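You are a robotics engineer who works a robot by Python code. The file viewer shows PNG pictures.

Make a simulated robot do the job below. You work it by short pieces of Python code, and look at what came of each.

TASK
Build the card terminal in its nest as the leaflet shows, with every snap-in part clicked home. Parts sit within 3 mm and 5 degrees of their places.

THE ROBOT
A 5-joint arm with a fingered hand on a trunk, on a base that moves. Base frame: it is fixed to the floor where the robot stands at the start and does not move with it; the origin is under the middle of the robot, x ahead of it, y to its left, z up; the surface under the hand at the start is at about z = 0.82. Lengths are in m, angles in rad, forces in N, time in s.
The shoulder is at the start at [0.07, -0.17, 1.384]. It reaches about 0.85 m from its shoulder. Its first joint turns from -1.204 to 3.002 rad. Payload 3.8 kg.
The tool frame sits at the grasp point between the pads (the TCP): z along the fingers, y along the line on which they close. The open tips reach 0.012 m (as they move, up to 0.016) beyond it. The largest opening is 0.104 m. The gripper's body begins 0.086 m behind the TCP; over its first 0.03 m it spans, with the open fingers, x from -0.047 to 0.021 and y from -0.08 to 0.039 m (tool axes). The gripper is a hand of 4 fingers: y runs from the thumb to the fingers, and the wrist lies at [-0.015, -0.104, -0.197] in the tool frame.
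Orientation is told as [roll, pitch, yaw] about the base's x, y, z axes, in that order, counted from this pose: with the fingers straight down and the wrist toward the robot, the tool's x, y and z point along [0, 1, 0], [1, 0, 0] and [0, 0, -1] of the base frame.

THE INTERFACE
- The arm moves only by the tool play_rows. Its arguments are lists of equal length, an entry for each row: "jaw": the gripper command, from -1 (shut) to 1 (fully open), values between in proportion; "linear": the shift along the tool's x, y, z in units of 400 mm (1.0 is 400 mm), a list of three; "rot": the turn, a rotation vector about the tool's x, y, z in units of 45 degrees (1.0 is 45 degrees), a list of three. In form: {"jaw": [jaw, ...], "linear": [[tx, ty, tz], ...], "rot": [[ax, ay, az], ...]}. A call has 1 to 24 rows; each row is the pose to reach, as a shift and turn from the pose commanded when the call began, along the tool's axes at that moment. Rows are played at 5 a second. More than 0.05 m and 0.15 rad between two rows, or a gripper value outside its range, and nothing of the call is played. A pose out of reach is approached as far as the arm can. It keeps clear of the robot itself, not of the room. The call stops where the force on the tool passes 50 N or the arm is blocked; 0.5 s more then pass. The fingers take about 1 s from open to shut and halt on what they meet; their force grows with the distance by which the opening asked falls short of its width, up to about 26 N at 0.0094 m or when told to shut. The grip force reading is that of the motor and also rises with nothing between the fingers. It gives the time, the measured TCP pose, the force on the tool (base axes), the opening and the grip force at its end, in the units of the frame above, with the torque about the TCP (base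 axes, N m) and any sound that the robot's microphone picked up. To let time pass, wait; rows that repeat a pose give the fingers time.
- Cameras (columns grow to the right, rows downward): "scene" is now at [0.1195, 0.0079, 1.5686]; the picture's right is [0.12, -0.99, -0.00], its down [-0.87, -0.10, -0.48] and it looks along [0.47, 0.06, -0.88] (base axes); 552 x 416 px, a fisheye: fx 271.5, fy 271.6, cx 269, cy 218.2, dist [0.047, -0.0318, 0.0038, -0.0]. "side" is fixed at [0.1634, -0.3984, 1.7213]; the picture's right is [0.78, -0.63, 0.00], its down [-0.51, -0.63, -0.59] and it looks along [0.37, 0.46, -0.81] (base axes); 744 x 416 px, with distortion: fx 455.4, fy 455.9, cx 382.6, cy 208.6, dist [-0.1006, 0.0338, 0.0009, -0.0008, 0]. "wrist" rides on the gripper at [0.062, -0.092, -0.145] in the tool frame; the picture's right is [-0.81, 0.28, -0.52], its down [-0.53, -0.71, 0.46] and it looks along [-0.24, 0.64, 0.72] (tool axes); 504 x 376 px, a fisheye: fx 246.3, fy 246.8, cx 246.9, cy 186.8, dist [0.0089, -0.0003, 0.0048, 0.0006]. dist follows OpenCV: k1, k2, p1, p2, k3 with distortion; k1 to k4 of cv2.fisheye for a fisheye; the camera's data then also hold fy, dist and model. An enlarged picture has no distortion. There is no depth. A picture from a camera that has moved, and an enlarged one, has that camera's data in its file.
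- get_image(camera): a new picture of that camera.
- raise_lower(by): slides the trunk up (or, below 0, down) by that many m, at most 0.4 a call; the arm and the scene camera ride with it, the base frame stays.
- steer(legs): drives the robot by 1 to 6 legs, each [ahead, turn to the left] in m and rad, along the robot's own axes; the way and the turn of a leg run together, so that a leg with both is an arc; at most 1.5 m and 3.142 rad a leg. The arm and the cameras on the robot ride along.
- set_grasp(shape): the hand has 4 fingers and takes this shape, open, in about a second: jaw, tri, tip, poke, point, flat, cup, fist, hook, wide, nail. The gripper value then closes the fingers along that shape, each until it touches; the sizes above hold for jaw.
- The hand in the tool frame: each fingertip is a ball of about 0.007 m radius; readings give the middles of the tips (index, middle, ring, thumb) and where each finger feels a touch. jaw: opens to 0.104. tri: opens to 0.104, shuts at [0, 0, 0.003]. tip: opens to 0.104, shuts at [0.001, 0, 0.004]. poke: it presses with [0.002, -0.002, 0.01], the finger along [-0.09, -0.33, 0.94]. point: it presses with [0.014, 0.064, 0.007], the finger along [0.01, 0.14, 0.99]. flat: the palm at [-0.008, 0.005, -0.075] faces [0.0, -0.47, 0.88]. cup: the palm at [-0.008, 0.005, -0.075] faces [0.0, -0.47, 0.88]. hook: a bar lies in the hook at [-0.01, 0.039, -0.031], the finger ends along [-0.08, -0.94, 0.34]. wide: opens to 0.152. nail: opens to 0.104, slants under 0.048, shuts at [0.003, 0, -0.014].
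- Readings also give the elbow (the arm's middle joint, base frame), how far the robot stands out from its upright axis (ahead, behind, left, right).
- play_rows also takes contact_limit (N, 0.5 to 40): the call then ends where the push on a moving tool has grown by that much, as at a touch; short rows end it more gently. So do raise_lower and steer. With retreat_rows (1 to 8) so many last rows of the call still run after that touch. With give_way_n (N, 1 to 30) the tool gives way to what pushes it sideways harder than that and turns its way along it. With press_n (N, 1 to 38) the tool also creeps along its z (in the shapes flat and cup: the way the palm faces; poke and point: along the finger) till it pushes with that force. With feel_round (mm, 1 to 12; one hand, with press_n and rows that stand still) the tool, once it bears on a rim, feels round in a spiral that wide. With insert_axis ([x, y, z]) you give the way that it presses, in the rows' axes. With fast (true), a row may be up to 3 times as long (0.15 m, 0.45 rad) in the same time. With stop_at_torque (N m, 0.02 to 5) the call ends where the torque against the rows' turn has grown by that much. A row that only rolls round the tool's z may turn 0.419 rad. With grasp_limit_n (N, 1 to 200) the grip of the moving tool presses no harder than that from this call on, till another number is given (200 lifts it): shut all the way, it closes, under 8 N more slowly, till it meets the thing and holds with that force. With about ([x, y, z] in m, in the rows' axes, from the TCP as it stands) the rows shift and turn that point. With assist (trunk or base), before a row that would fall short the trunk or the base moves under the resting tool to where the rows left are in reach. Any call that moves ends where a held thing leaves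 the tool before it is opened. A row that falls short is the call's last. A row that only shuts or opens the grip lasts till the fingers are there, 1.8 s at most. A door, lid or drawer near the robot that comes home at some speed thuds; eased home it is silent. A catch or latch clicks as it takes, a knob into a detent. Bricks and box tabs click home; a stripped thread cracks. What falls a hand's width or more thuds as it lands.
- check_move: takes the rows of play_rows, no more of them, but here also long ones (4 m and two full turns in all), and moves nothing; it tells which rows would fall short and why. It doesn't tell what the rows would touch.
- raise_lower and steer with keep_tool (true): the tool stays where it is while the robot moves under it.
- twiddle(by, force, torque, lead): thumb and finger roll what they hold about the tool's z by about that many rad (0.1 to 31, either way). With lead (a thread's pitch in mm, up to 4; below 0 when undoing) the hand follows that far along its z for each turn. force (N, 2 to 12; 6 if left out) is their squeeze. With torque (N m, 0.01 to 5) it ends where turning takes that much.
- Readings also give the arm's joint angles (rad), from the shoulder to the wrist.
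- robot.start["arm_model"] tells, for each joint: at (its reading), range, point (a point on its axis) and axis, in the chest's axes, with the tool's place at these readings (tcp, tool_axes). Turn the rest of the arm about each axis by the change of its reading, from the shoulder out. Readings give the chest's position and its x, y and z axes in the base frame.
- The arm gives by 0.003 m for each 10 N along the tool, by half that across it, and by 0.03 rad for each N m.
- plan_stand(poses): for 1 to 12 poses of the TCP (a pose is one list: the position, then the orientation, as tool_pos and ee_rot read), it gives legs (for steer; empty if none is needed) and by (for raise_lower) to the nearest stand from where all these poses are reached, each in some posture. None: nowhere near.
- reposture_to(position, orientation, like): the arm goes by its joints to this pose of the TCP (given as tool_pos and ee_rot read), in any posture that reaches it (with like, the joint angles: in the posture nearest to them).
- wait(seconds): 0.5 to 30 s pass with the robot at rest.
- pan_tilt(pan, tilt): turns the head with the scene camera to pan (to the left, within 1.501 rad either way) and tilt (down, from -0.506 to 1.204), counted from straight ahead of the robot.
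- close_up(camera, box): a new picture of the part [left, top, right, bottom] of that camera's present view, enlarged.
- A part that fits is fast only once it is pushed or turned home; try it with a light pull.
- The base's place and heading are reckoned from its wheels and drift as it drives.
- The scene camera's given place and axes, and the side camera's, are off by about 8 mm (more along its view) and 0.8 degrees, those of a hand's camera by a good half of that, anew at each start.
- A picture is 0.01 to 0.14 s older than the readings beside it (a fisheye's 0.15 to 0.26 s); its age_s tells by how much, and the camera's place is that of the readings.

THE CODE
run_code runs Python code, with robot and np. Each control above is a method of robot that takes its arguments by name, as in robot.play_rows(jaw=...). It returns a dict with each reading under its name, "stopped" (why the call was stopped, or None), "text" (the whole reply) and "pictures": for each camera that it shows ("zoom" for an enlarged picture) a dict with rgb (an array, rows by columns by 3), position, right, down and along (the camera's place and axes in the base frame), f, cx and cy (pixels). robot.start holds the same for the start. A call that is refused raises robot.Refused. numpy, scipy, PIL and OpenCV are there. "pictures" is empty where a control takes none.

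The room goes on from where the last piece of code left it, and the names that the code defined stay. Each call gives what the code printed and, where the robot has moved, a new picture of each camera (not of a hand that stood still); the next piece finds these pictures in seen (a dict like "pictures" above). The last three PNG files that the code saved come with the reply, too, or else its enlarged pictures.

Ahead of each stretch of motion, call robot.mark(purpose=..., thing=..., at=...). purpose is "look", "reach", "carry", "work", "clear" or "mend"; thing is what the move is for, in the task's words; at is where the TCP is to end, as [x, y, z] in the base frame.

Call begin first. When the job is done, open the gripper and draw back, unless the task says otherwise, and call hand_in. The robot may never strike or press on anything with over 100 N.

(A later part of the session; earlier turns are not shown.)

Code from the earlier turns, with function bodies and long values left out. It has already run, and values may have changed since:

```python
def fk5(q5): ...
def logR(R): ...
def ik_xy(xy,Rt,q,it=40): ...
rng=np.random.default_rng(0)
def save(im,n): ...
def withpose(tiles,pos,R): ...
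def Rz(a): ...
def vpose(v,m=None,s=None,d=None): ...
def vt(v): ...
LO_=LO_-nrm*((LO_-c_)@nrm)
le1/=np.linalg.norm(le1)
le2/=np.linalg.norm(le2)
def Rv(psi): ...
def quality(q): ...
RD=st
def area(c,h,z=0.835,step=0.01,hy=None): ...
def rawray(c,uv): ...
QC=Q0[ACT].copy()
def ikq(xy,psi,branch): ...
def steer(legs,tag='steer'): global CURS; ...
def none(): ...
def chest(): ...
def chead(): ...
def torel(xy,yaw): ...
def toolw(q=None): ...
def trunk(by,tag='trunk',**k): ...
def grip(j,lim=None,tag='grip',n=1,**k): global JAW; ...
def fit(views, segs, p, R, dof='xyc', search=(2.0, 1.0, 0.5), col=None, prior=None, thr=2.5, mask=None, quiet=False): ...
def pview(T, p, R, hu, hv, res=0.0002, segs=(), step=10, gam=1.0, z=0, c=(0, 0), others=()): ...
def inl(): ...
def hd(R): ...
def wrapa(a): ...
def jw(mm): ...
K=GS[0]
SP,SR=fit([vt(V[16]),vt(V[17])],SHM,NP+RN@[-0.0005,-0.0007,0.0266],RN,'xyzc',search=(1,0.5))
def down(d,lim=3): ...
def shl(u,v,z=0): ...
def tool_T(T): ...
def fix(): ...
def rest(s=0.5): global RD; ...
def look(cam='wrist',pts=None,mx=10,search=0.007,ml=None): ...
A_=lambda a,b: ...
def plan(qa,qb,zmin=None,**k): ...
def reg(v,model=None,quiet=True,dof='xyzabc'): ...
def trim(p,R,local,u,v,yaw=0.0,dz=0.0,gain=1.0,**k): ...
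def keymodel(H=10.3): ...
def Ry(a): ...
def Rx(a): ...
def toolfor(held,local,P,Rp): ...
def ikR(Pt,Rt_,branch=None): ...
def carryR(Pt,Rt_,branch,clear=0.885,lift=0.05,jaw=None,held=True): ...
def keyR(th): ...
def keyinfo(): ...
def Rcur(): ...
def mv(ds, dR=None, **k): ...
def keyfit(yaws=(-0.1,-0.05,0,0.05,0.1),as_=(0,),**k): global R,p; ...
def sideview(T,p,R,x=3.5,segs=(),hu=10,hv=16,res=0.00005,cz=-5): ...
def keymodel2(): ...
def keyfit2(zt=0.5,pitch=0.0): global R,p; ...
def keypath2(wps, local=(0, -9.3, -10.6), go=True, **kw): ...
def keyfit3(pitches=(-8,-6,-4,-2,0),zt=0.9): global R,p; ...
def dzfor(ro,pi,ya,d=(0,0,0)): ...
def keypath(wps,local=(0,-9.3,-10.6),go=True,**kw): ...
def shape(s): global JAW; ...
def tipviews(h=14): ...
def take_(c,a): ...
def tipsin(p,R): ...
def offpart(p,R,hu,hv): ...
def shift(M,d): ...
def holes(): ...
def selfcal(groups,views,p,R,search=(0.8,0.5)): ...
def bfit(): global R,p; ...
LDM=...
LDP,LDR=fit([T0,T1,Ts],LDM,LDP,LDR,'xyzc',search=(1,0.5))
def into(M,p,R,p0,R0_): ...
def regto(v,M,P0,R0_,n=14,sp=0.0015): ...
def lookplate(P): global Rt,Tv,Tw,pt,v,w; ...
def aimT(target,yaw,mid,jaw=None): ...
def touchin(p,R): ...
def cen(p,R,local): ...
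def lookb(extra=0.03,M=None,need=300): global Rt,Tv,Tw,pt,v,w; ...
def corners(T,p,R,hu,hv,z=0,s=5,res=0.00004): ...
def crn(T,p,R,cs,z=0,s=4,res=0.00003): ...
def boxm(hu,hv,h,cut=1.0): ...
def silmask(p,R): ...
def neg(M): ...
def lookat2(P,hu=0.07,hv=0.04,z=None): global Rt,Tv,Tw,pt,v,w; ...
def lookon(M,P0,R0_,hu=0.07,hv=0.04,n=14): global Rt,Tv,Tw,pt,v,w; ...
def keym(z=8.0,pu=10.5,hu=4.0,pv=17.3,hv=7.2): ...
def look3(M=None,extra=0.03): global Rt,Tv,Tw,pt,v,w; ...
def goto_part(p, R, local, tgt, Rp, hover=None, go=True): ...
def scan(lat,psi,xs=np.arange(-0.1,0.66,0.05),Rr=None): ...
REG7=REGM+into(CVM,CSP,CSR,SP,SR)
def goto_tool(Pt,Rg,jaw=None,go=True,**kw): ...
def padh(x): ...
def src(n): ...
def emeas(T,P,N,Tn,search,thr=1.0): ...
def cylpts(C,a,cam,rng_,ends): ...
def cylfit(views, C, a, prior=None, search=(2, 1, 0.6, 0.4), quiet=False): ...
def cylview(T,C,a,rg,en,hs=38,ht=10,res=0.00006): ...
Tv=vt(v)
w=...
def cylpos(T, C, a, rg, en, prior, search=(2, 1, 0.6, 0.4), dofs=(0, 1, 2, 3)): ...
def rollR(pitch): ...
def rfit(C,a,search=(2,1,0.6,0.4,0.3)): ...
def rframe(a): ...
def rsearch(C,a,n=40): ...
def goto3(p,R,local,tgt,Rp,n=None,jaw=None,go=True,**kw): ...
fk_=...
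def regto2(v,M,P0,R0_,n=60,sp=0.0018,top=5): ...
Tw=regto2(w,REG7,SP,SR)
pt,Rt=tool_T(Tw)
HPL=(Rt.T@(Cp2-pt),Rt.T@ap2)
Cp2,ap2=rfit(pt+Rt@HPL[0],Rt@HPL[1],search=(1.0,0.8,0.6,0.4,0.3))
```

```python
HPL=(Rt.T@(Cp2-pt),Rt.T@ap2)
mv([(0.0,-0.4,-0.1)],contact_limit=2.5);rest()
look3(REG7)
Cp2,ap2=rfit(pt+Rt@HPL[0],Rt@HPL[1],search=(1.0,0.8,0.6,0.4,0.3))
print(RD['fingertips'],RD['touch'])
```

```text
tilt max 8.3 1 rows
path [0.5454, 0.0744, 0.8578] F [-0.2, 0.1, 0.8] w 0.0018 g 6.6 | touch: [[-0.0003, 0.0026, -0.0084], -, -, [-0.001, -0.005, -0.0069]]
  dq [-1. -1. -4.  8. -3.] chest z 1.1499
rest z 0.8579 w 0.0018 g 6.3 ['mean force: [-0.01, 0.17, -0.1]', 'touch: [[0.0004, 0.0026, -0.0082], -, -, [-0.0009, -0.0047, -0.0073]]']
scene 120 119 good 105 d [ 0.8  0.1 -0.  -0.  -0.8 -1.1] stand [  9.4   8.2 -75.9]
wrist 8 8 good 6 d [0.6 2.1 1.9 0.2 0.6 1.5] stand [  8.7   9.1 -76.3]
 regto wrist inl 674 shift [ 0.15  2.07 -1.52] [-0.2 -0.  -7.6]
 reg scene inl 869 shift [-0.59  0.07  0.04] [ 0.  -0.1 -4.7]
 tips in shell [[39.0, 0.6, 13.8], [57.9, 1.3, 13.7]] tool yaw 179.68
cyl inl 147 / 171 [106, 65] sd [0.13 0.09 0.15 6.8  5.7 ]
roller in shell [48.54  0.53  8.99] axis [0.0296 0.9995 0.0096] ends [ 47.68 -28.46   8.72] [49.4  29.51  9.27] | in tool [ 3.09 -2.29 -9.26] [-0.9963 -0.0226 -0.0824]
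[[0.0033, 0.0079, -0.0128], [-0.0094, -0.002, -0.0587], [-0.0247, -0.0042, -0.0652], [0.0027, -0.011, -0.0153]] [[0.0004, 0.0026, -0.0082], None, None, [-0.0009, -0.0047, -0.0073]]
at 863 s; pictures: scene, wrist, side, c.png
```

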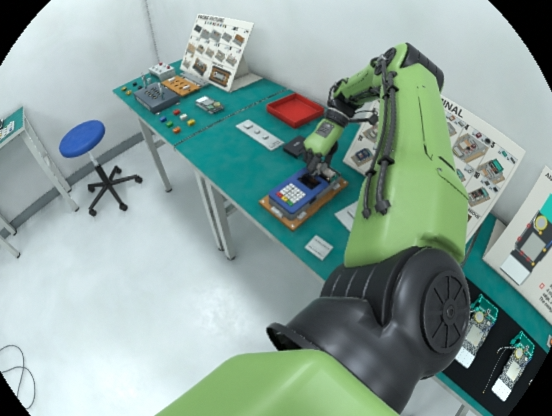

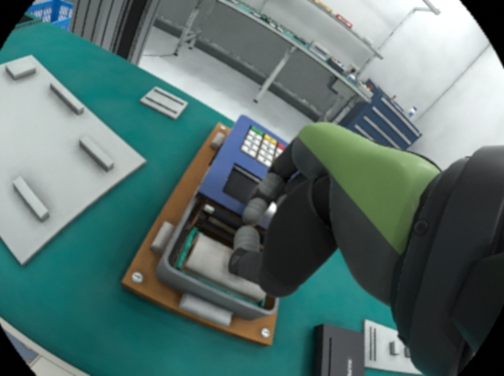

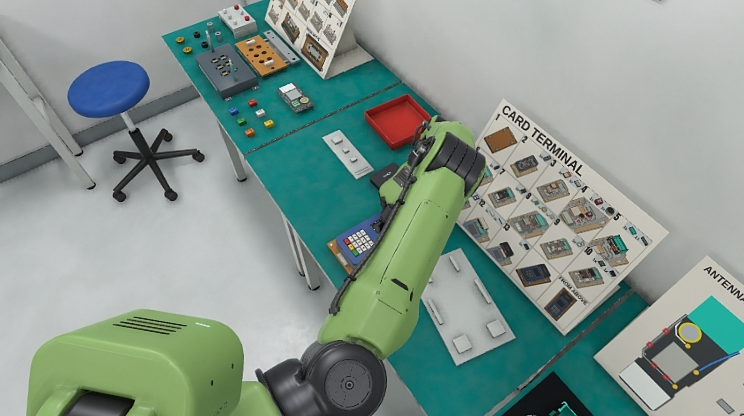

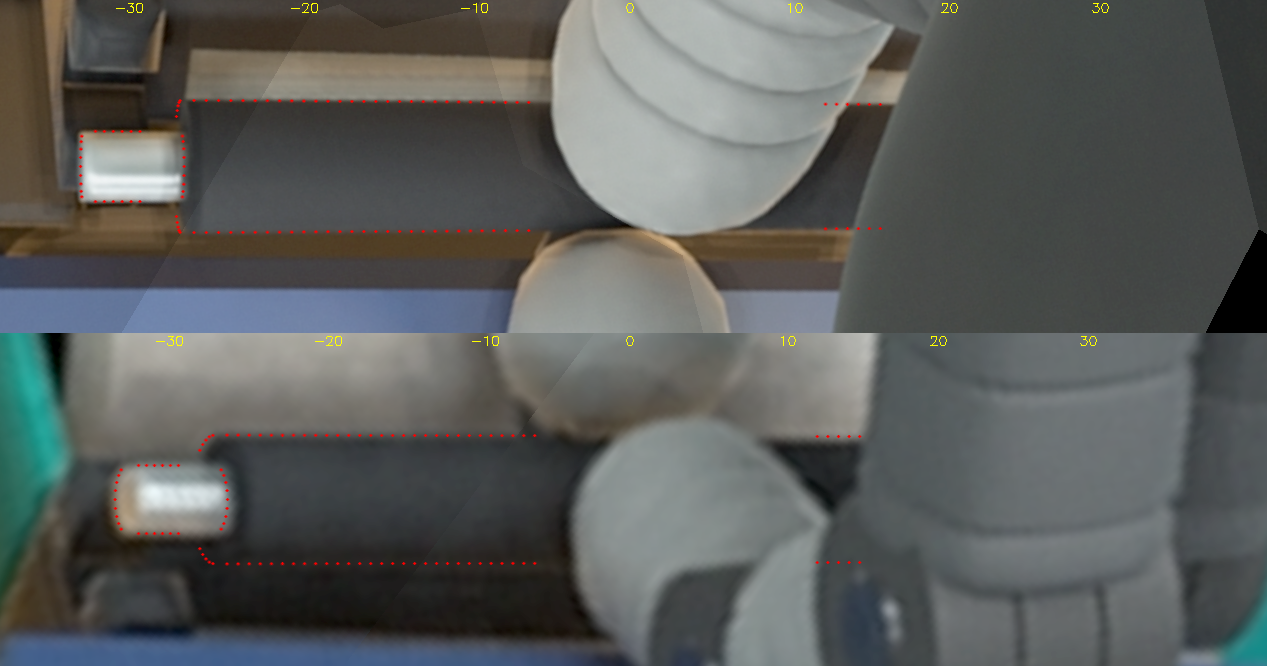

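```python
mv([(-0.2,-0.35,-0.3)])
robot.mark(purpose='clear',thing='platen roller',at=RD['tool_pos'])
grip(jw(7),n=2);rest()
print(RD['text'][-400:])
look3(REG7)
save(np.hstack([pview(Tw,SP,SR,25,45,res=0.00012,segs=fk_,c=(52,0),z=4,gam=0.6),pview(Tv,SP,SR,25,45,res=0.00012,segs=fk_,c=(52,0),z=4,gam=0.6)]),'p.png')
```

```text
tilt max 8.4 1 rows
path [0.5457, 0.0743, 0.8579] F [0.4, 0.2, -0.7] w 0.0018 g 5.7 | touch: [[-0.0001, 0.0027, -0.008], -, -, [-0.001, -0.005, -0.0067]]
  dq [-0. -1. -5.  8. -3.] chest z 1.1499
grip [0.5457, 0.0744, 0.8579] F [0.2, -0.2, -0.1] w 0.0074 g 0.1 | mean force: [-0.06, -0.05, 0.02]
  tips [[4.5, 10.9, -12.3], [-9.0, -4.1, -49.2], [-25.4, -6.9, -55.8], [3.2, -12.3, -15.4]]
rest z 0.8579 w 0.0074 g 0.1 ['mean force: [-0.14, -0.36, 0.11]']
0.0032, -0.0123, -0.0154]]
joint angles: [-1.084, 2.07, 0.0, 1.023, 0.0, 1.473, 0.723]
elbow: [0.5233, -0.0769, 1.2006]
trunk travel left (down, up): [-0.605, 0.335]
robot x, y, heading: [0.0566, -0.309, 1.581]
stands out: [0.46, 0.272, 0.309, 0.682]
chest position: [0.0589, -0.3069, 1.1499]
chest axes: [[-0.009, 1.0, 0.0], [-1.0, -0.009, 0.0003], [0.0003, 0.0, 1.0]]
head pan, tilt: [-0.75, 0.951]
scene 120 119 good 105 d [ 0.8  0.1 -0.1 -0.  -0.8 -1.1] stand [  9.3   8.2 -75.9]
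wrist 8 8 good 6 d [0.6 2.1 1.9 0.3 0.6 1.5] stand [  8.7   9.1 -76.3]
 regto wrist inl 643 shift [ 0.2   2.1  -1.37] [-0.1 -0.1 -7.9]
 reg scene inl 864 shift [-0.6   0.07  0.03] [ 0.  -0.  -4.8]
 tips in shell [[35.9, -0.6, 13.7], [59.1, 0.8, 13.6]] tool yaw 179.70
at 865 s; pictures: scene, wrist, side, p.png
```

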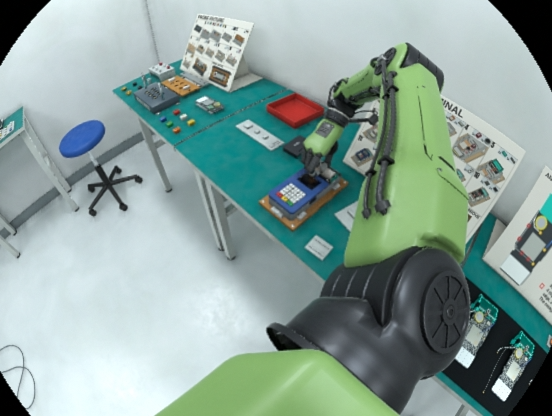

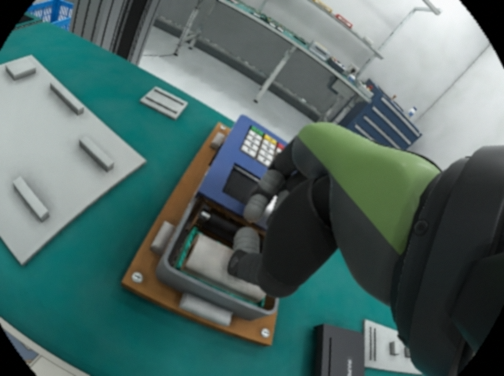

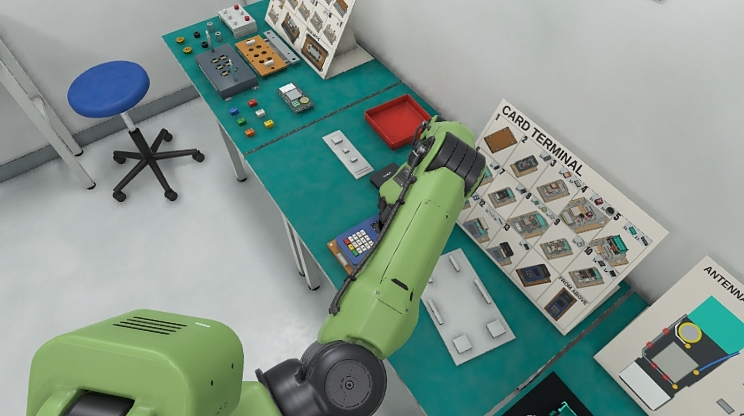

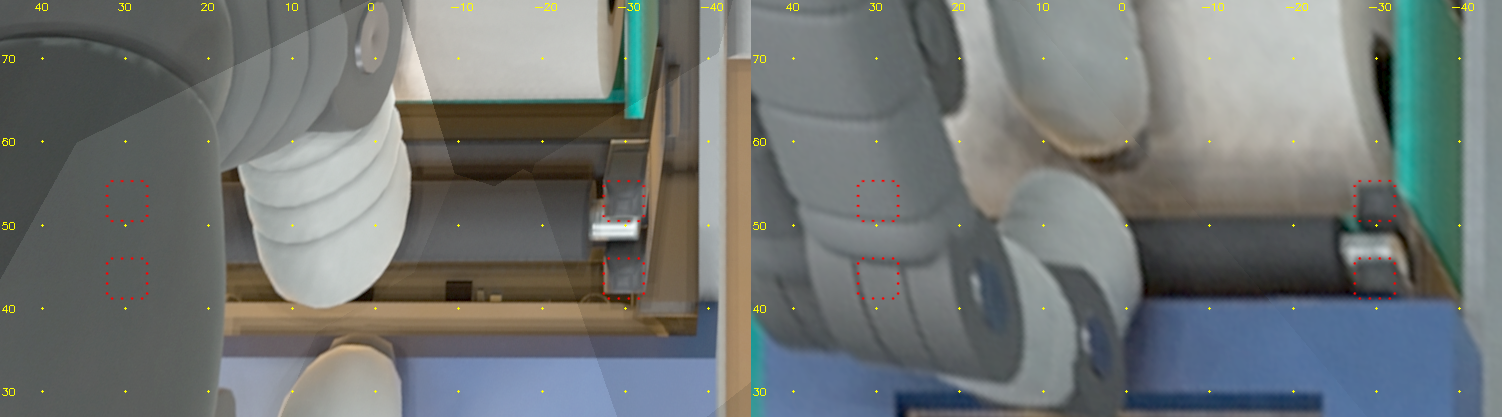

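```python
RGW=[(-25,-4),(16,19)];RGS=[(-25,-2),(15,17)]
Cp2,ap2=rfit(shl(48.3,0.8,1.3),SR[:,1].copy(),search=(1.0,0.8,0.6,0.4,0.3))
```

```text
cyl inl 130 / 180 [88, 92] sd [0.09 0.11 0.11 6.21 5.1 ]
roller in shell [48.22  0.83  1.36] axis [-0.0075  1.      0.0002] ends [ 48.44 -28.17   1.36] [48.01 29.83  1.37] | in tool [ 2.28 -3.06 -1.78] [-0.9976  0.0125 -0.0683]
at 865 s; pictures: c.png
```

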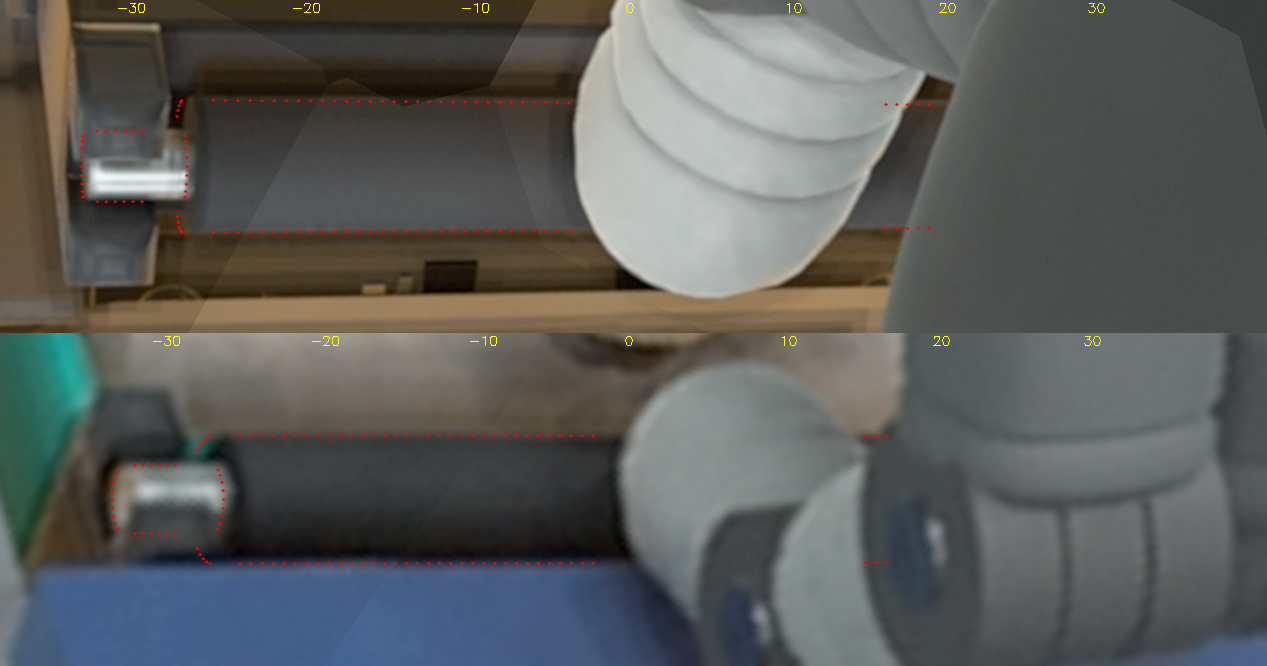

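```python
p0=np.array(RD['tool_pos'])
robot.mark(purpose='reach',thing='platen roller',at=[p0[0],p0[1],p0[2]+0.032])
trunk(0.032);shape('poke');rest()
look3(REG7)
print(RD['fingertips'],RD['gripper_width'])
print(np.round((pt+np.array(RD['fingertips'])@Rt.T-SP)@SR/K*1000,1))
RGW=[(-25,10)];RGS=[(-25,10)]
Cp2,ap2=rfit(Cp2,SR[:,1].copy(),search=(1.0,0.8,0.6,0.4,0.3))
save(np.hstack([pview(Tw,SP,SR,25,45,res=0.00012,segs=fk_,c=(52,0),z=4,gam=0.6),pview(Tv,SP,SR,25,45,res=0.00012,segs=fk_,c=(52,0),z=4,gam=0.6)]),'p.png')
```

```text
trunk [0.5466, 0.0737, 0.889] F [-0.1, 0.1, 0.1] w 0.0074 g 0.1 
  chest z 1.1822 moved 0.0323 dq [-0. -1. -5.  8. -5.]
shape [0.5465, 0.0737, 0.8894] F [0.1, 0.3, 1.5] w 0.0 g 0.0 
[[2.4, 2.7, 3.1], [-8.9, -3.8, -45.3], [-25.2, -6.8, -51.9], [12.2, 0.9, -38.3]]
rest z 0.8894 w 0.0 g 0.1 ['mean force: [0.28, 0.36, -0.56]']
scene 113 110 good 100 d [ 0.6  0.6 -0.4 -0.  -0.5 -0.7] stand [  9.3   8.7 -76.2]
wrist 6 6 good 4 d [ 0.   0.6 -0.3 -0.1 -0.4  0.3] stand [  8.8   8.5 -76.5]
 regto wrist inl 690 shift [ 0.53  0.19 -0.27] [-0.  -0.1 -7.7]
 reg scene inl 1024 shift [-0.57 -0.03  0.03] [-0.  -0.1 -5.4]
 tips in shell [[46.5, -1.1, 30.1], [53.7, -2.7, 71.3]] tool yaw 179.74
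[[0.0037, -0.0013, 0.0017], [-0.0088, -0.0042, -0.0471], [-0.0254, -0.0068, -0.0545], [0.0082, -0.003, -0.0402]] 0.0
[[46.5 -1.1 30.1]
 [55.8 14.5 76.7]
 [59.2 31.5 82.5]
 [53.7 -2.7 71.3]]
cyl inl 134 / 181 [99, 82] sd [0.06 0.09 0.08 5.44 3.76]
roller in shell [48.36  1.23  1.18] axis [-0.0071  1.      0.0009] ends [ 48.57 -27.77   1.16] [48.16 30.23  1.21] | in tool [-0.56 -7.05 30.12] [-0.9977  0.0115 -0.0672]
at 868 s; pictures: scene, wrist, side, c.png, p.png
```

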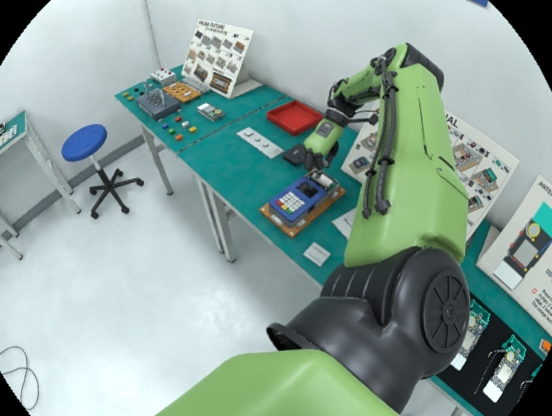

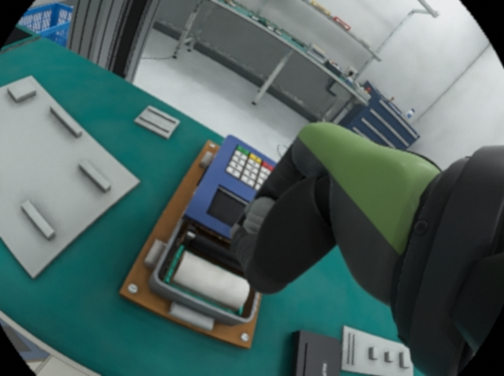

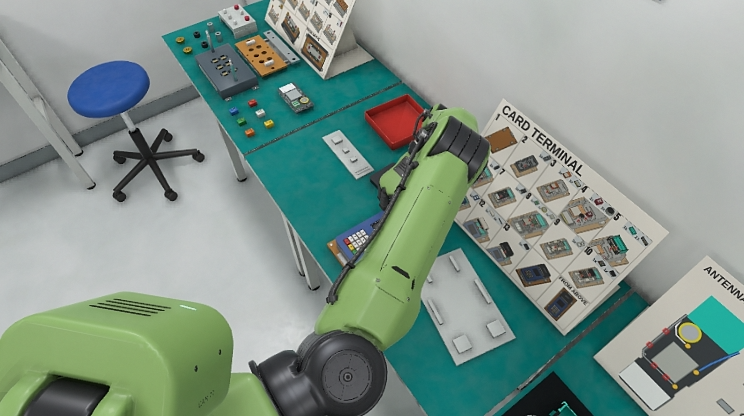

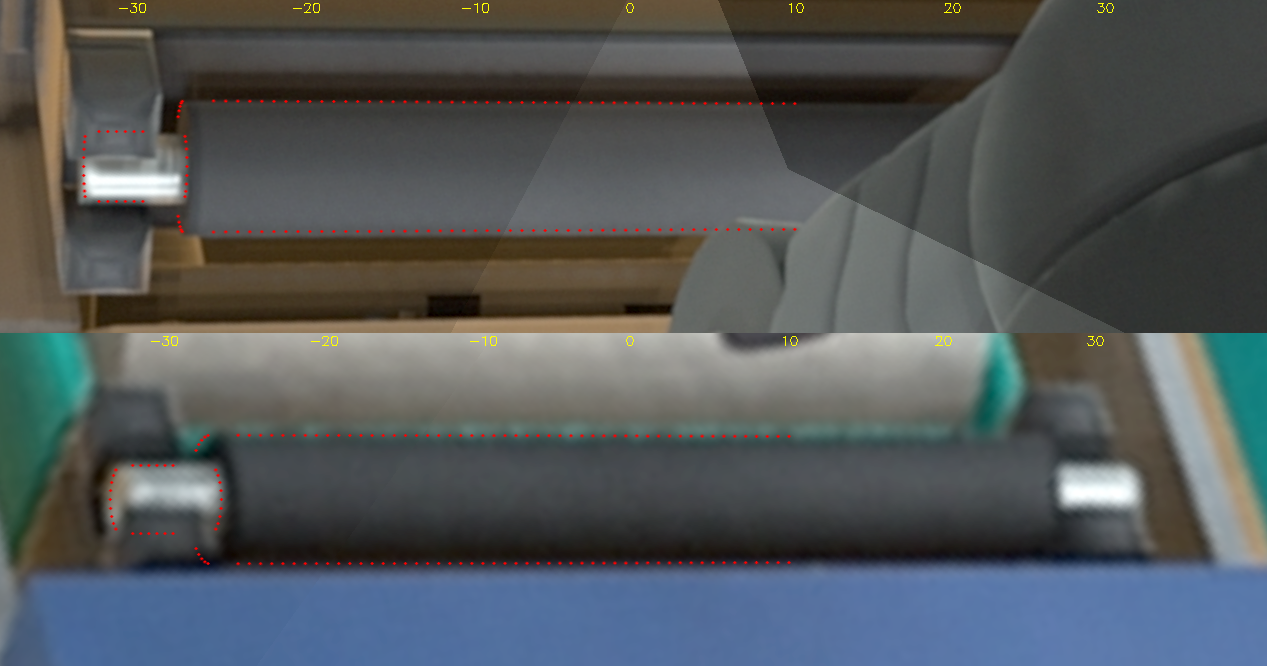

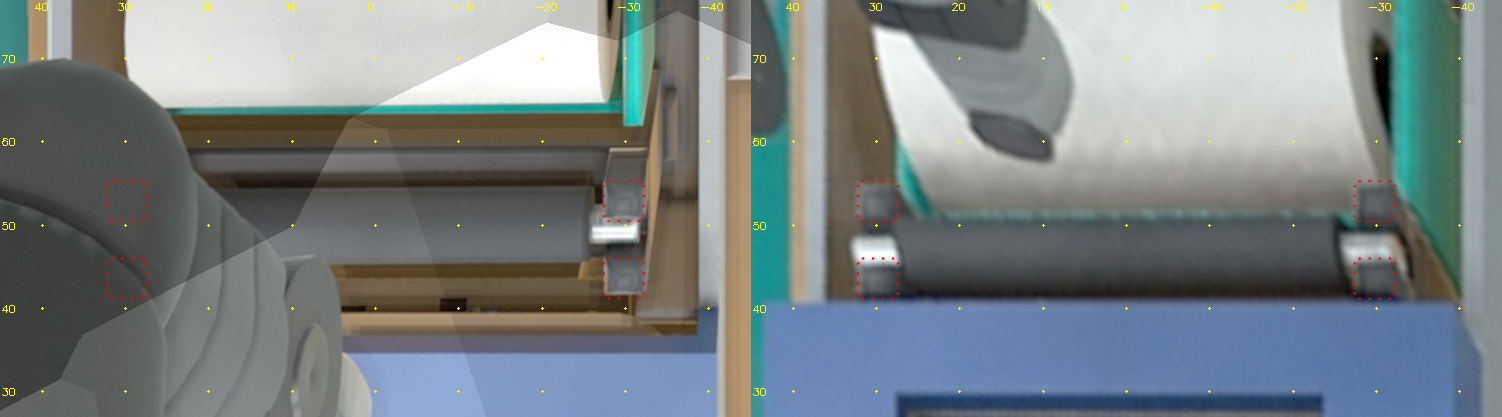

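```python
p0=np.array(RD['tool_pos'])
robot.mark(purpose='work',thing='platen roller',at=[p0[0]+0.001,p0[1]+0.001,p0[2]-0.02])
mv([(1.3,1.2,-1)])
r=down(0.022,10)
print(r['text'])
tp=np.array(RD['fingertips'])[0];print('tip z est',(np.array(RD['tool_pos'])[2]-p0[2])*1000+30.1)
```

```text
tilt max 7.9 1 rows
path [0.5458, 0.0743, 0.8894] F [-0.9, 0.6, 0.1] w 0.0 g 0.0 
  dq [-8.  2.  4. -9. -7.] chest z 1.1857
trunk [0.5469, 0.0751, 0.8694] F [-0.7, -0.8, 5.0] w 0.0 g 0.0 | touch: [[0.0022, -0.0018, 0.008], -, -, -] | heard: snap
  chest z 1.163 moved -0.0227 dq [-5.  2. -3.  3. -3.]
time: 870.7
tool_pos: [0.5469, 0.0751, 0.8694]
ee_rot: [0.071, -0.12, -3.131]
ft_force: [-0.7, -0.8, 5.0]
moment: [-0.04, 0.0, -0.02]
gripper_width: 0.0
grip_force: 0.0
shape: poke
fingertips: [[0.0015, 0.0001, 0.0032], [-0.0088, -0.0042, -0.0471], [-0.0254, -0.0068, -0.0545], [0.0056, -0.0032, -0.0409]]
touch: [[0.0022, -0.0018, 0.008], -, -, -]
joint angles: [-1.091, 2.075, 0.0, 1.023, 0.0, 1.461, 0.721]
elbow: [0.5245, -0.0743, 1.2135]
trunk travel left (down, up): [-0.615, 0.325]
robot x, y, heading: [0.0566, -0.309, 1.581]
stands out: [0.461, 0.272, 0.309, 0.68]
chest position: [0.0583, -0.3083, 1.163]
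chest axes: [[-0.009, 1.0, 0.0006], [-1.0, -0.009, -0.0003], [-0.0003, -0.0006, 1.0]]
head pan, tilt: [-0.75, 0.951]
heard: snap
tip z est 10.099999999999984
at 871 s; pictures: scene, wrist, side
```

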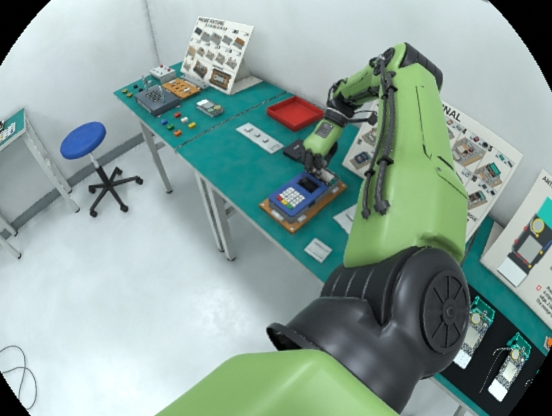

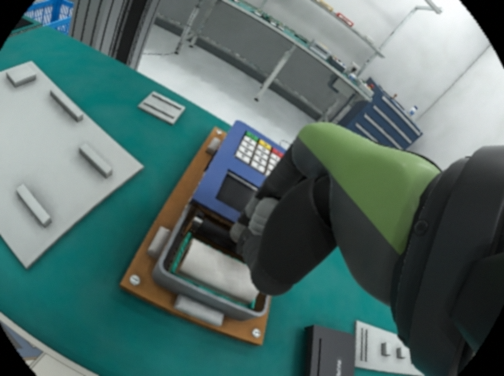

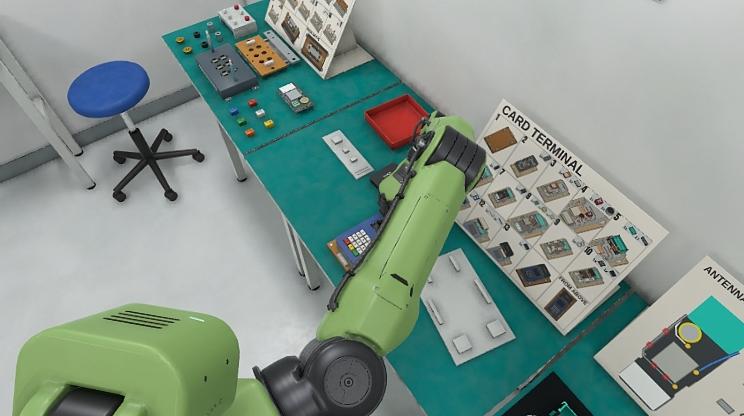

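```python
c,Rc=chest();h0=chead();print(c,np.degrees(h0),RD['stands out'])
Pl=LDP.copy();Pf=shl(67,0,0)
def lidR(Rp,tilt): # tool y along the lid's +v; tilt>0: index side up
    return Rp@Rx(np.radians(tilt))@np.array([[-1,0,0],[0,1,0],[0,0,-1.]]).T
print(np.round(lidR(LDR,0),2),np.round(Rv(hd(LDR)+np.pi/2),2))
for th in (0,-0.04,-0.08,-0.12):
  for s in (0.07,0.09,0.11,0.13):
    h=h0+th;e=c[:2]+s*np.array([np.cos(h0+th/2),np.sin(h0+th/2)]);Z=Rz(-h)
    rel=(Z@np.r_[Pl[:2]-e,0])[:2];rel2=(Z@np.r_[Pf[:2]-e,0])[:2];out=''
    for tilt in (0,-2,-4):
        o=ik_xy(rel,Z@lidR(LDR,tilt),[-1.05,2.1,0.95,1.4,0.75],80)
        if o is None: out+=' | none';continue
        ql=quality(o[0]);out+=' | t%d z%.2f sl%.1f m%.2f'%(tilt,o[1],np.linalg.norm(ql[1]),ql[2])
    o2=ik_xy(rel2,Z@lidR(SR,-2),ikq(rel2,wrapa(hd(SR)+np.pi/2-h),'fan'),80);ql=quality(o2[0])
    print('th',th,'s',s,np.round(rel,3),out,' || place',np.round(rel2,3),'z%.2f sl%.1f m%.2f'%(o2[1],np.linalg.norm(ql[1]),ql[2]))
print(LDM)
none()
```

```text
[ 0.0434 -0.3033  1.163 ] 86.13510198005969 [0.461, 0.272, 0.309, 0.68]
[[-0.03 -1.    0.  ]
 [-1.    0.03  0.  ]
 [ 0.    0.   -1.  ]] [[-0.03 -1.    0.  ]
 [-1.    0.03  0.  ]
 [ 0.    0.   -1.  ]]
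th 0 s 0.07 [ 0.441 -0.563]  | none | none | none  || place [ 0.305 -0.512] z-0.49 sl0.7 m0.19
th 0 s 0.09 [ 0.421 -0.563]  | none | t-2 z-0.19 sl7.7 m0.05 | t-4 z-0.23 sl4.2 m0.01  || place [ 0.285 -0.512] z-0.50 sl0.7 m0.19
th 0 s 0.11 [ 0.401 -0.563]  | t0 z-0.23 sl4.2 m0.03 | t-2 z-0.26 sl3.2 m-0.01 | t-4 z-0.28 sl2.6 m-0.04  || place [ 0.265 -0.512] z-0.51 sl0.7 m0.19
th 0 s 0.13 [ 0.381 -0.563]  | t0 z-0.27 sl2.6 m-0.02 | t-2 z-0.30 sl2.3 m-0.05 | t-4 z-0.31 sl2.0 m-0.07  || place [ 0.245 -0.512] z-0.53 sl0.6 m0.19
th -0.04 s 0.07 [ 0.463 -0.544]  | none | none | none  || place [ 0.325 -0.498] z-0.47 sl0.7 m0.19
th -0.04 s 0.09 [ 0.443 -0.544]  | none | none | t-4 z-0.20 sl5.5 m0.04  || place [ 0.305 -0.498] z-0.49 sl0.7 m0.19
th -0.04 s 0.11 [ 0.423 -0.544]  | t0 z-0.20 sl5.3 m0.07 | t-2 z-0.24 sl3.6 m0.02 | t-4 z-0.26 sl2.8 m-0.01  || place [ 0.285 -0.499] z-0.50 sl0.7 m0.18
th -0.04 s 0.13 [ 0.403 -0.545]  | t0 z-0.26 sl2.8 m0.01 | t-2 z-0.28 sl2.4 m-0.02 | t-4 z-0.30 sl2.1 m-0.05  || place [ 0.265 -0.499] z-0.51 sl0.7 m0.18
th -0.08 s 0.07 [ 0.484 -0.523]  | none | none | none  || place [ 0.344 -0.483] z-0.46 sl0.7 m0.19
th -0.08 s 0.09 [ 0.464 -0.524]  | none | none | t-4 z-0.15 sl16.7 m0.10  || place [ 0.324 -0.484] z-0.47 sl0.7 m0.19
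th -0.08 s 0.11 [ 0.444 -0.525]  | t0 z-0.16 sl12.0 m0.13 | t-2 z-0.21 sl4.5 m0.07 | t-4 z-0.24 sl3.3 m0.03  || place [ 0.304 -0.485] z-0.49 sl0.7 m0.18
th -0.08 s 0.13 [ 0.425 -0.526]  | t0 z-0.24 sl3.2 m0.04 | t-2 z-0.27 sl2.6 m0.01 | t-4 z-0.29 sl2.2 m-0.02  || place [ 0.284 -0.486] z-0.50 sl0.7 m0.18
th -0.12 s 0.07 [ 0.505 -0.502]  | none | none | none  || place [ 0.363 -0.468] z-0.45 sl0.7 m0.19
th -0.12 s 0.09 [ 0.485 -0.503]  | none | none | none  || place [ 0.343 -0.469] z-0.46 sl0.7 m0.19
th -0.12 s 0.11 [ 0.465 -0.504]  | none | t-2 z-0.17 sl9.0 m0.13 | t-4 z-0.21 sl4.2 m0.07  || place [ 0.323 -0.47 ] z-0.47 sl0.7 m0.18
th -0.12 s 0.13 [ 0.445 -0.506]  | t0 z-0.21 sl4.1 m0.09 | t-2 z-0.24 sl3.1 m0.05 | t-4 z-0.27 sl2.5 m0.01  || place [ 0.303 -0.471] z-0.49 sl0.7 m0.18
[(array([ 29.15, -32.  ,   0.  ]), array([29.15, 32.  ,  0.  ]), 0), (array([-29.15,  40.  ,   0.  ]), array([-29.15, -40.  ,   0.  ]), 0), (array([20.  , 41.15,  0.  ]), array([-28.  ,  41.15,   0.  ]), 0), (array([-28.  , -41.15,   0.  ]), array([ 20.  , -41.15,   0.  ]), 0), (array([-18.9, -29. ,   0. ]), array([-18.9,  29. ,   0. ]), -1), (array([-19.2,  29.3,   0. ]), array([-20.9,  29.3,   0. ]), -1), (array([-21.2,  29. ,   0. ]), array([-21.2, -29. ,   0. ]), -1), (array([-20.9, -29.3,   0. ]), array([-19.2, -29.3,   0. ]), -1)]
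at 871 s; pictures: none, as the robot has not moved
```

```python
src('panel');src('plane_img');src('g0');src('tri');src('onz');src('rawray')
v=look('scene',area(LDP,0.06,z=0.83,step=0.02),mx=3,ml=6);Tv=vt(v)
save(np.hstack([v['raw']['rgb'],robot.get_image(camera='side')['pictures']['side']['rgb']]),'a.png')
```

```text
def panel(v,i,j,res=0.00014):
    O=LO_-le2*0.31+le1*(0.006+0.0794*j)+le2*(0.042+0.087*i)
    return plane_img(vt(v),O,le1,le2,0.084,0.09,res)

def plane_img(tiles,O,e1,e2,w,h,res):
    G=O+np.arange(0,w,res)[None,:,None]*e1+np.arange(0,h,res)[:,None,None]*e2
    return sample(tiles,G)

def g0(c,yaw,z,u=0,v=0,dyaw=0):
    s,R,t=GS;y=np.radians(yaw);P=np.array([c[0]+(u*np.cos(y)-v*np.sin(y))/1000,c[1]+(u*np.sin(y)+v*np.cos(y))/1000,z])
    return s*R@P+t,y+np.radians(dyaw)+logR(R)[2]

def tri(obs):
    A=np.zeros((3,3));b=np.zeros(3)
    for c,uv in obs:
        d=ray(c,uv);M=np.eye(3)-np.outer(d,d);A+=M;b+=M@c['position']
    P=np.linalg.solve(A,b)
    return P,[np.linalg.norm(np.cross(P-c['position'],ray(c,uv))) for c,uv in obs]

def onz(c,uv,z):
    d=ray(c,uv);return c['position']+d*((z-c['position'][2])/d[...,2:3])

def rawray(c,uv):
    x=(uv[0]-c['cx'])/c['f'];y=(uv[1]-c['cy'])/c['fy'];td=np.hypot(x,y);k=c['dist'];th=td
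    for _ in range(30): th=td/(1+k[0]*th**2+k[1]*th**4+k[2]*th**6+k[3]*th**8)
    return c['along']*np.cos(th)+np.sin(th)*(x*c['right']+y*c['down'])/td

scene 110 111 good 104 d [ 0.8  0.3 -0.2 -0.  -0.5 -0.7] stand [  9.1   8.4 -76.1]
at 871 s; pictures: a.png
```

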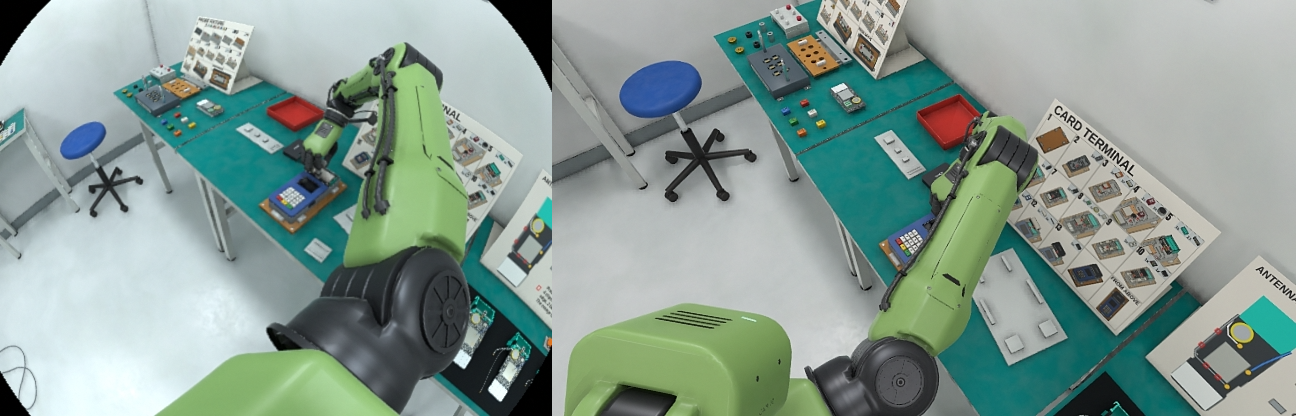

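```python
print(LO_,le1,le2)
for a_,b_ in ((0,0),(0.41,0),(0,-0.31),(0.41,-0.31)): print('leaflet corner',np.round(LO_+le1*a_+le2*b_,3))
for th,s,yo in ((-0.025,0.115,-4),(-0.025,0.125,-4),(-0.025,0.12,-2),(-0.025,0.12,0),(-0.025,0.125,-6),(0,0.12,-4)):
    h=h0+th;e=c[:2]+s*np.array([np.cos(h0+th/2),np.sin(h0+th/2)]);Z=Rz(-h);rel=(Z@np.r_[Pl[:2]-e,0])[:2]
    o=ik_xy(rel,Z@Rz(np.radians(yo))@lidR(LDR,0),[-1.05,2.1,0.95,1.4,0.75],80);ql=quality(o[0]);print(th,s,yo,np.round(rel,3),np.round(o[0],2),'z%.3f'%o[1],ql[1],'m%.3f'%ql[2])
    p_,R_,pts,axs=fk5(o[0]);W=lambda x:Z.T@(x-[0,0,p_[2]])+[e[0],e[1],0.833]
    print('   joints',np.round([W(x) for x in pts],3).tolist(),'cam',np.round(W(p_+R_@np.array([0.062,-0.092,-0.145])),3))
raw=withpose([v['raw']],*vpose(v))[0]
for uv in ((268,112),(294,130),(324,114),(297,96)):
    d=rawray(raw,uv);print('bin',np.round(raw['position']+d*(0.85-raw['position'][2])/d[2],3))
none()
```

```text
[0.6806 0.0381 0.8277] [-0.0596 -0.9982  0.0001] [-0.5029  0.0299 -0.8638]
leaflet corner [0.681 0.038 0.828]
leaflet corner [ 0.656 -0.371  0.828]
leaflet corner [0.836 0.029 1.095]
leaflet corner [ 0.812 -0.38   1.095]
-0.025 0.115 -4 [ 0.41  -0.552] [-1.09  2.12  0.73  1.62  0.72] z-0.233 [ 2.806  -2.3167] m0.063
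   joints [[0.159, -0.128, 1.066], [0.228, -0.135, 1.066], [0.532, 0.008, 1.122], [0.745, 0.173, 1.03], [0.712, 0.177, 0.986]] cam [0.725 0.098 0.978]
-0.025 0.125 -4 [ 0.4   -0.552] [-1.11  2.1   0.77  1.57  0.69] z-0.258 [ 2.2217 -1.845 ] m0.037
   joints [[0.16, -0.118, 1.091], [0.228, -0.125, 1.091], [0.536, 0.013, 1.139], [0.745, 0.173, 1.03], [0.712, 0.177, 0.986]] cam [0.725 0.098 0.978]
-0.025 0.12 -2 [ 0.405 -0.552] [-1.12  2.12  0.73  1.62  0.67] z-0.244 [ 2.541  -2.1093] m0.035
   joints [[0.159, -0.123, 1.077], [0.228, -0.13, 1.077], [0.532, 0.015, 1.128], [0.745, 0.177, 1.03], [0.712, 0.179, 0.986]] cam [0.728 0.101 0.978]
-0.025 0.12 0 [ 0.405 -0.552] [-1.13  2.13  0.72  1.64  0.64] z-0.243 [ 2.6079 -2.1729] m0.020
   joints [[0.159, -0.123, 1.076], [0.228, -0.13, 1.076], [0.531, 0.018, 1.126], [0.745, 0.181, 1.03], [0.711, 0.182, 0.986]] cam [0.73  0.104 0.978]
-0.025 0.125 -6 [ 0.4   -0.552] [-1.1   2.09  0.79  1.54  0.71] z-0.260 [ 2.1647 -1.7927] m0.051
   joints [[0.16, -0.118, 1.093], [0.228, -0.125, 1.093], [0.538, 0.01, 1.142], [0.745, 0.17, 1.03], [0.712, 0.174, 0.986]] cam [0.723 0.095 0.978]
0 0.12 -4 [ 0.391 -0.563] [-1.12  2.07  0.74  1.59  0.68] z-0.257 [ 2.2055 -2.0325] m0.030
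   joints [[0.156, -0.121, 1.09], [0.225, -0.125, 1.09], [0.533, 0.014, 1.134], [0.745, 0.173, 1.03], [0.712, 0.177, 0.986]] cam [0.725 0.098 0.978]
bin [0.714 0.365 0.85 ]
bin [0.692 0.229 0.85 ]
bin [0.843 0.216 0.85 ]
bin [0.877 0.366 0.85 ]
at 871 s; pictures: none, as the robot has not moved
```

```python
p0=np.array(RD['tool_pos'])
robot.mark(purpose='clear',thing='platen roller',at=[p0[0],p0[1],p0[2]+0.03])
trunk(0.03)
robot.mark(purpose='reach',thing='paper lid',at=list(np.array(RD['tool_pos'])+(LDP+[0,0,0.0]-toolw()[0])))
shape('tri')
steer([[0.122,-0.025]]);rest(1.0);fix()
Rg=Rz(np.radians(-2))@lidR(LDR,0)
c,Rc=chest();print(torel(LDP,0))
for dx in (0,-0.004):
    o=ik_xy((Rc.T@(LDP+[dx,0,0]-c))[:2],Rc.T@Rg,QC,80);print(o[0],o[1],quality(o[0]))
Rz_=RD['tool_pos'];print(toolw()[0])
none()
```

```text
trunk [0.5473, 0.0746, 0.897] F [0.3, 0.4, 0.6] w 0.0 g 0.0 
  chest z 1.192 moved 0.0290 dq [-5.  0. -1. -1. -5.]
shape [0.5457, 0.0752, 0.8968] F [-0.4, 0.5, 0.5] w 0.0926 g 0.1 
[[8.3, 52.4, 5.6], [-9.5, 51.5, 3.9], [-25.4, -6.8, -54.5], [0.8, -55.9, 2.4]]
steer [0.5573, 0.1853, 0.8962] F [-0.4, 0.3, 0.0] w 0.1029 g 0.2 
  odo [0.0601, -0.1849, 1.55] chest [0.0597, -0.1852, 1.192] q [-1.091, 2.073, 0.0, 1.025, 0.0, 1.459, 0.719]
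rest z 0.8977 w 0.1029 g 0.1 ['mean force: [0.23, 0.12, -0.09]']
fix 146 136 142 good 135 stand [  8.5   5.1 -76.3] chest [ 0.0555 -0.1849  1.1919] heading 84.6
(array([ 0.4067, -0.5485]), np.float64(-1.476976777596986))
[-1.1141  2.1219  0.7494  1.6049  0.6744] -0.24646314301294314 (np.float64(0.056180860107893464), array([ 2.4945, -2.0122]), np.float64(0.03781509250795856))
[-1.1162  2.1201  0.7798  1.5735  0.6718] -0.25493274168292845 (np.float64(0.060401947610615576), array([ 2.3127, -1.7993]), np.float64(0.03571623732863016))
[0.5794 0.1468 0.8978]
at 876 s; pictures: scene, wrist, side
```

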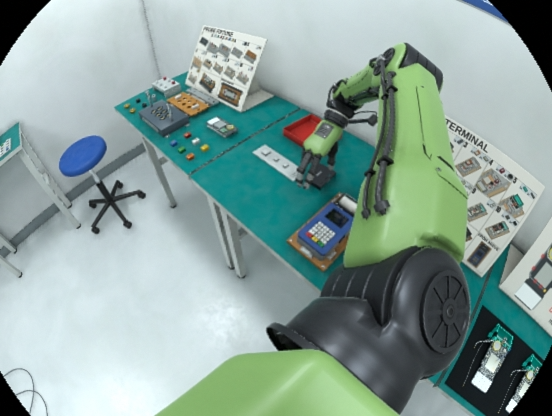

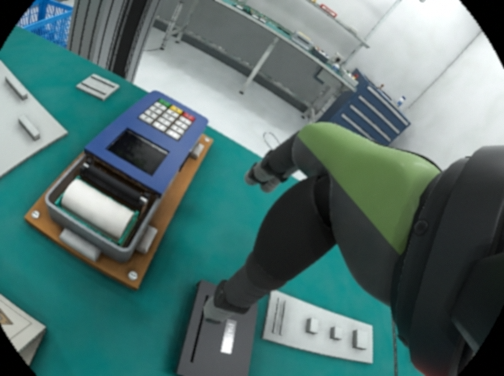

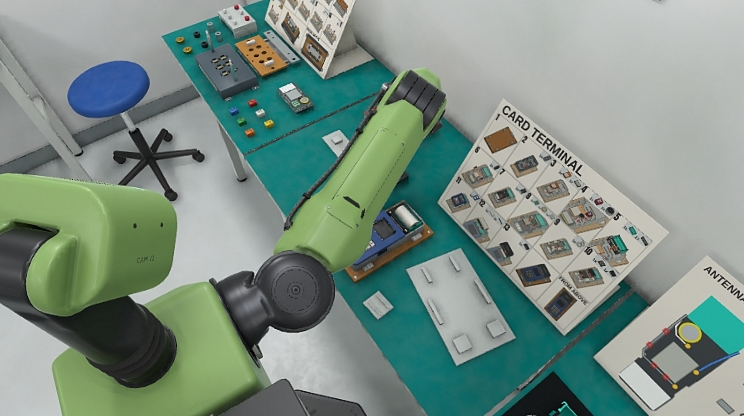

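```python
v=look('scene',np.vstack([area(LDP,0.045,hy=0.035,z=0.833,step=0.015),area(SP,0.1,hy=0.04,z=0.86,step=0.02)]),mx=6,ml=4)
w=look('wrist',np.vstack([area(LDP,0.045,hy=0.035,z=0.833,step=0.012),area(shl(50,0),0.055,hy=0.045,z=0.857,step=0.018)]),mx=24,ml=6)
Tw0,Tv0=vt(w),vt(v)
Tw=regto(w,REG7,SP,SR,n=24,sp=0.0018);Tv=reg(v,REG7);pt,Rt=tool_T(Tw)
save(np.hstack([pview(Tw,LDP,LDR,45,55,res=0.00014,segs=LDM,gam=0.55),pview(Tv,LDP,LDR,45,55,res=0.00014,segs=LDM,gam=0.55)]),'l.png')
save(np.hstack([pview(Tw,SP,SR,40,50,res=0.00012,segs=fk_,c=(62,0),z=0,gam=0.6),pview(Tv,SP,SR,40,50,res=0.00012,segs=fk_,c=(62,0),z=0,gam=0.6)]),'p.png')
```

```text
scene 139 142 good 135 d [ 1.   0.2 -0.3  0.1 -0.5 -0.6] stand [  8.6   5.1 -76.2]
wrist 5 6 good 3 d [ 0.2 -0.5 -0.5 -0.  -0.7  1.1] stand [  7.9   5.  -75.6]
 regto wrist inl 976 shift [-0.05  0.97 -0.41] [ 0.1 -0.1 -2.4]
 reg scene inl 847 shift [-0.35  0.57 -0.02] [-0.1 -0.  -3.3]
at 876 s; pictures: l.png, p.png
```

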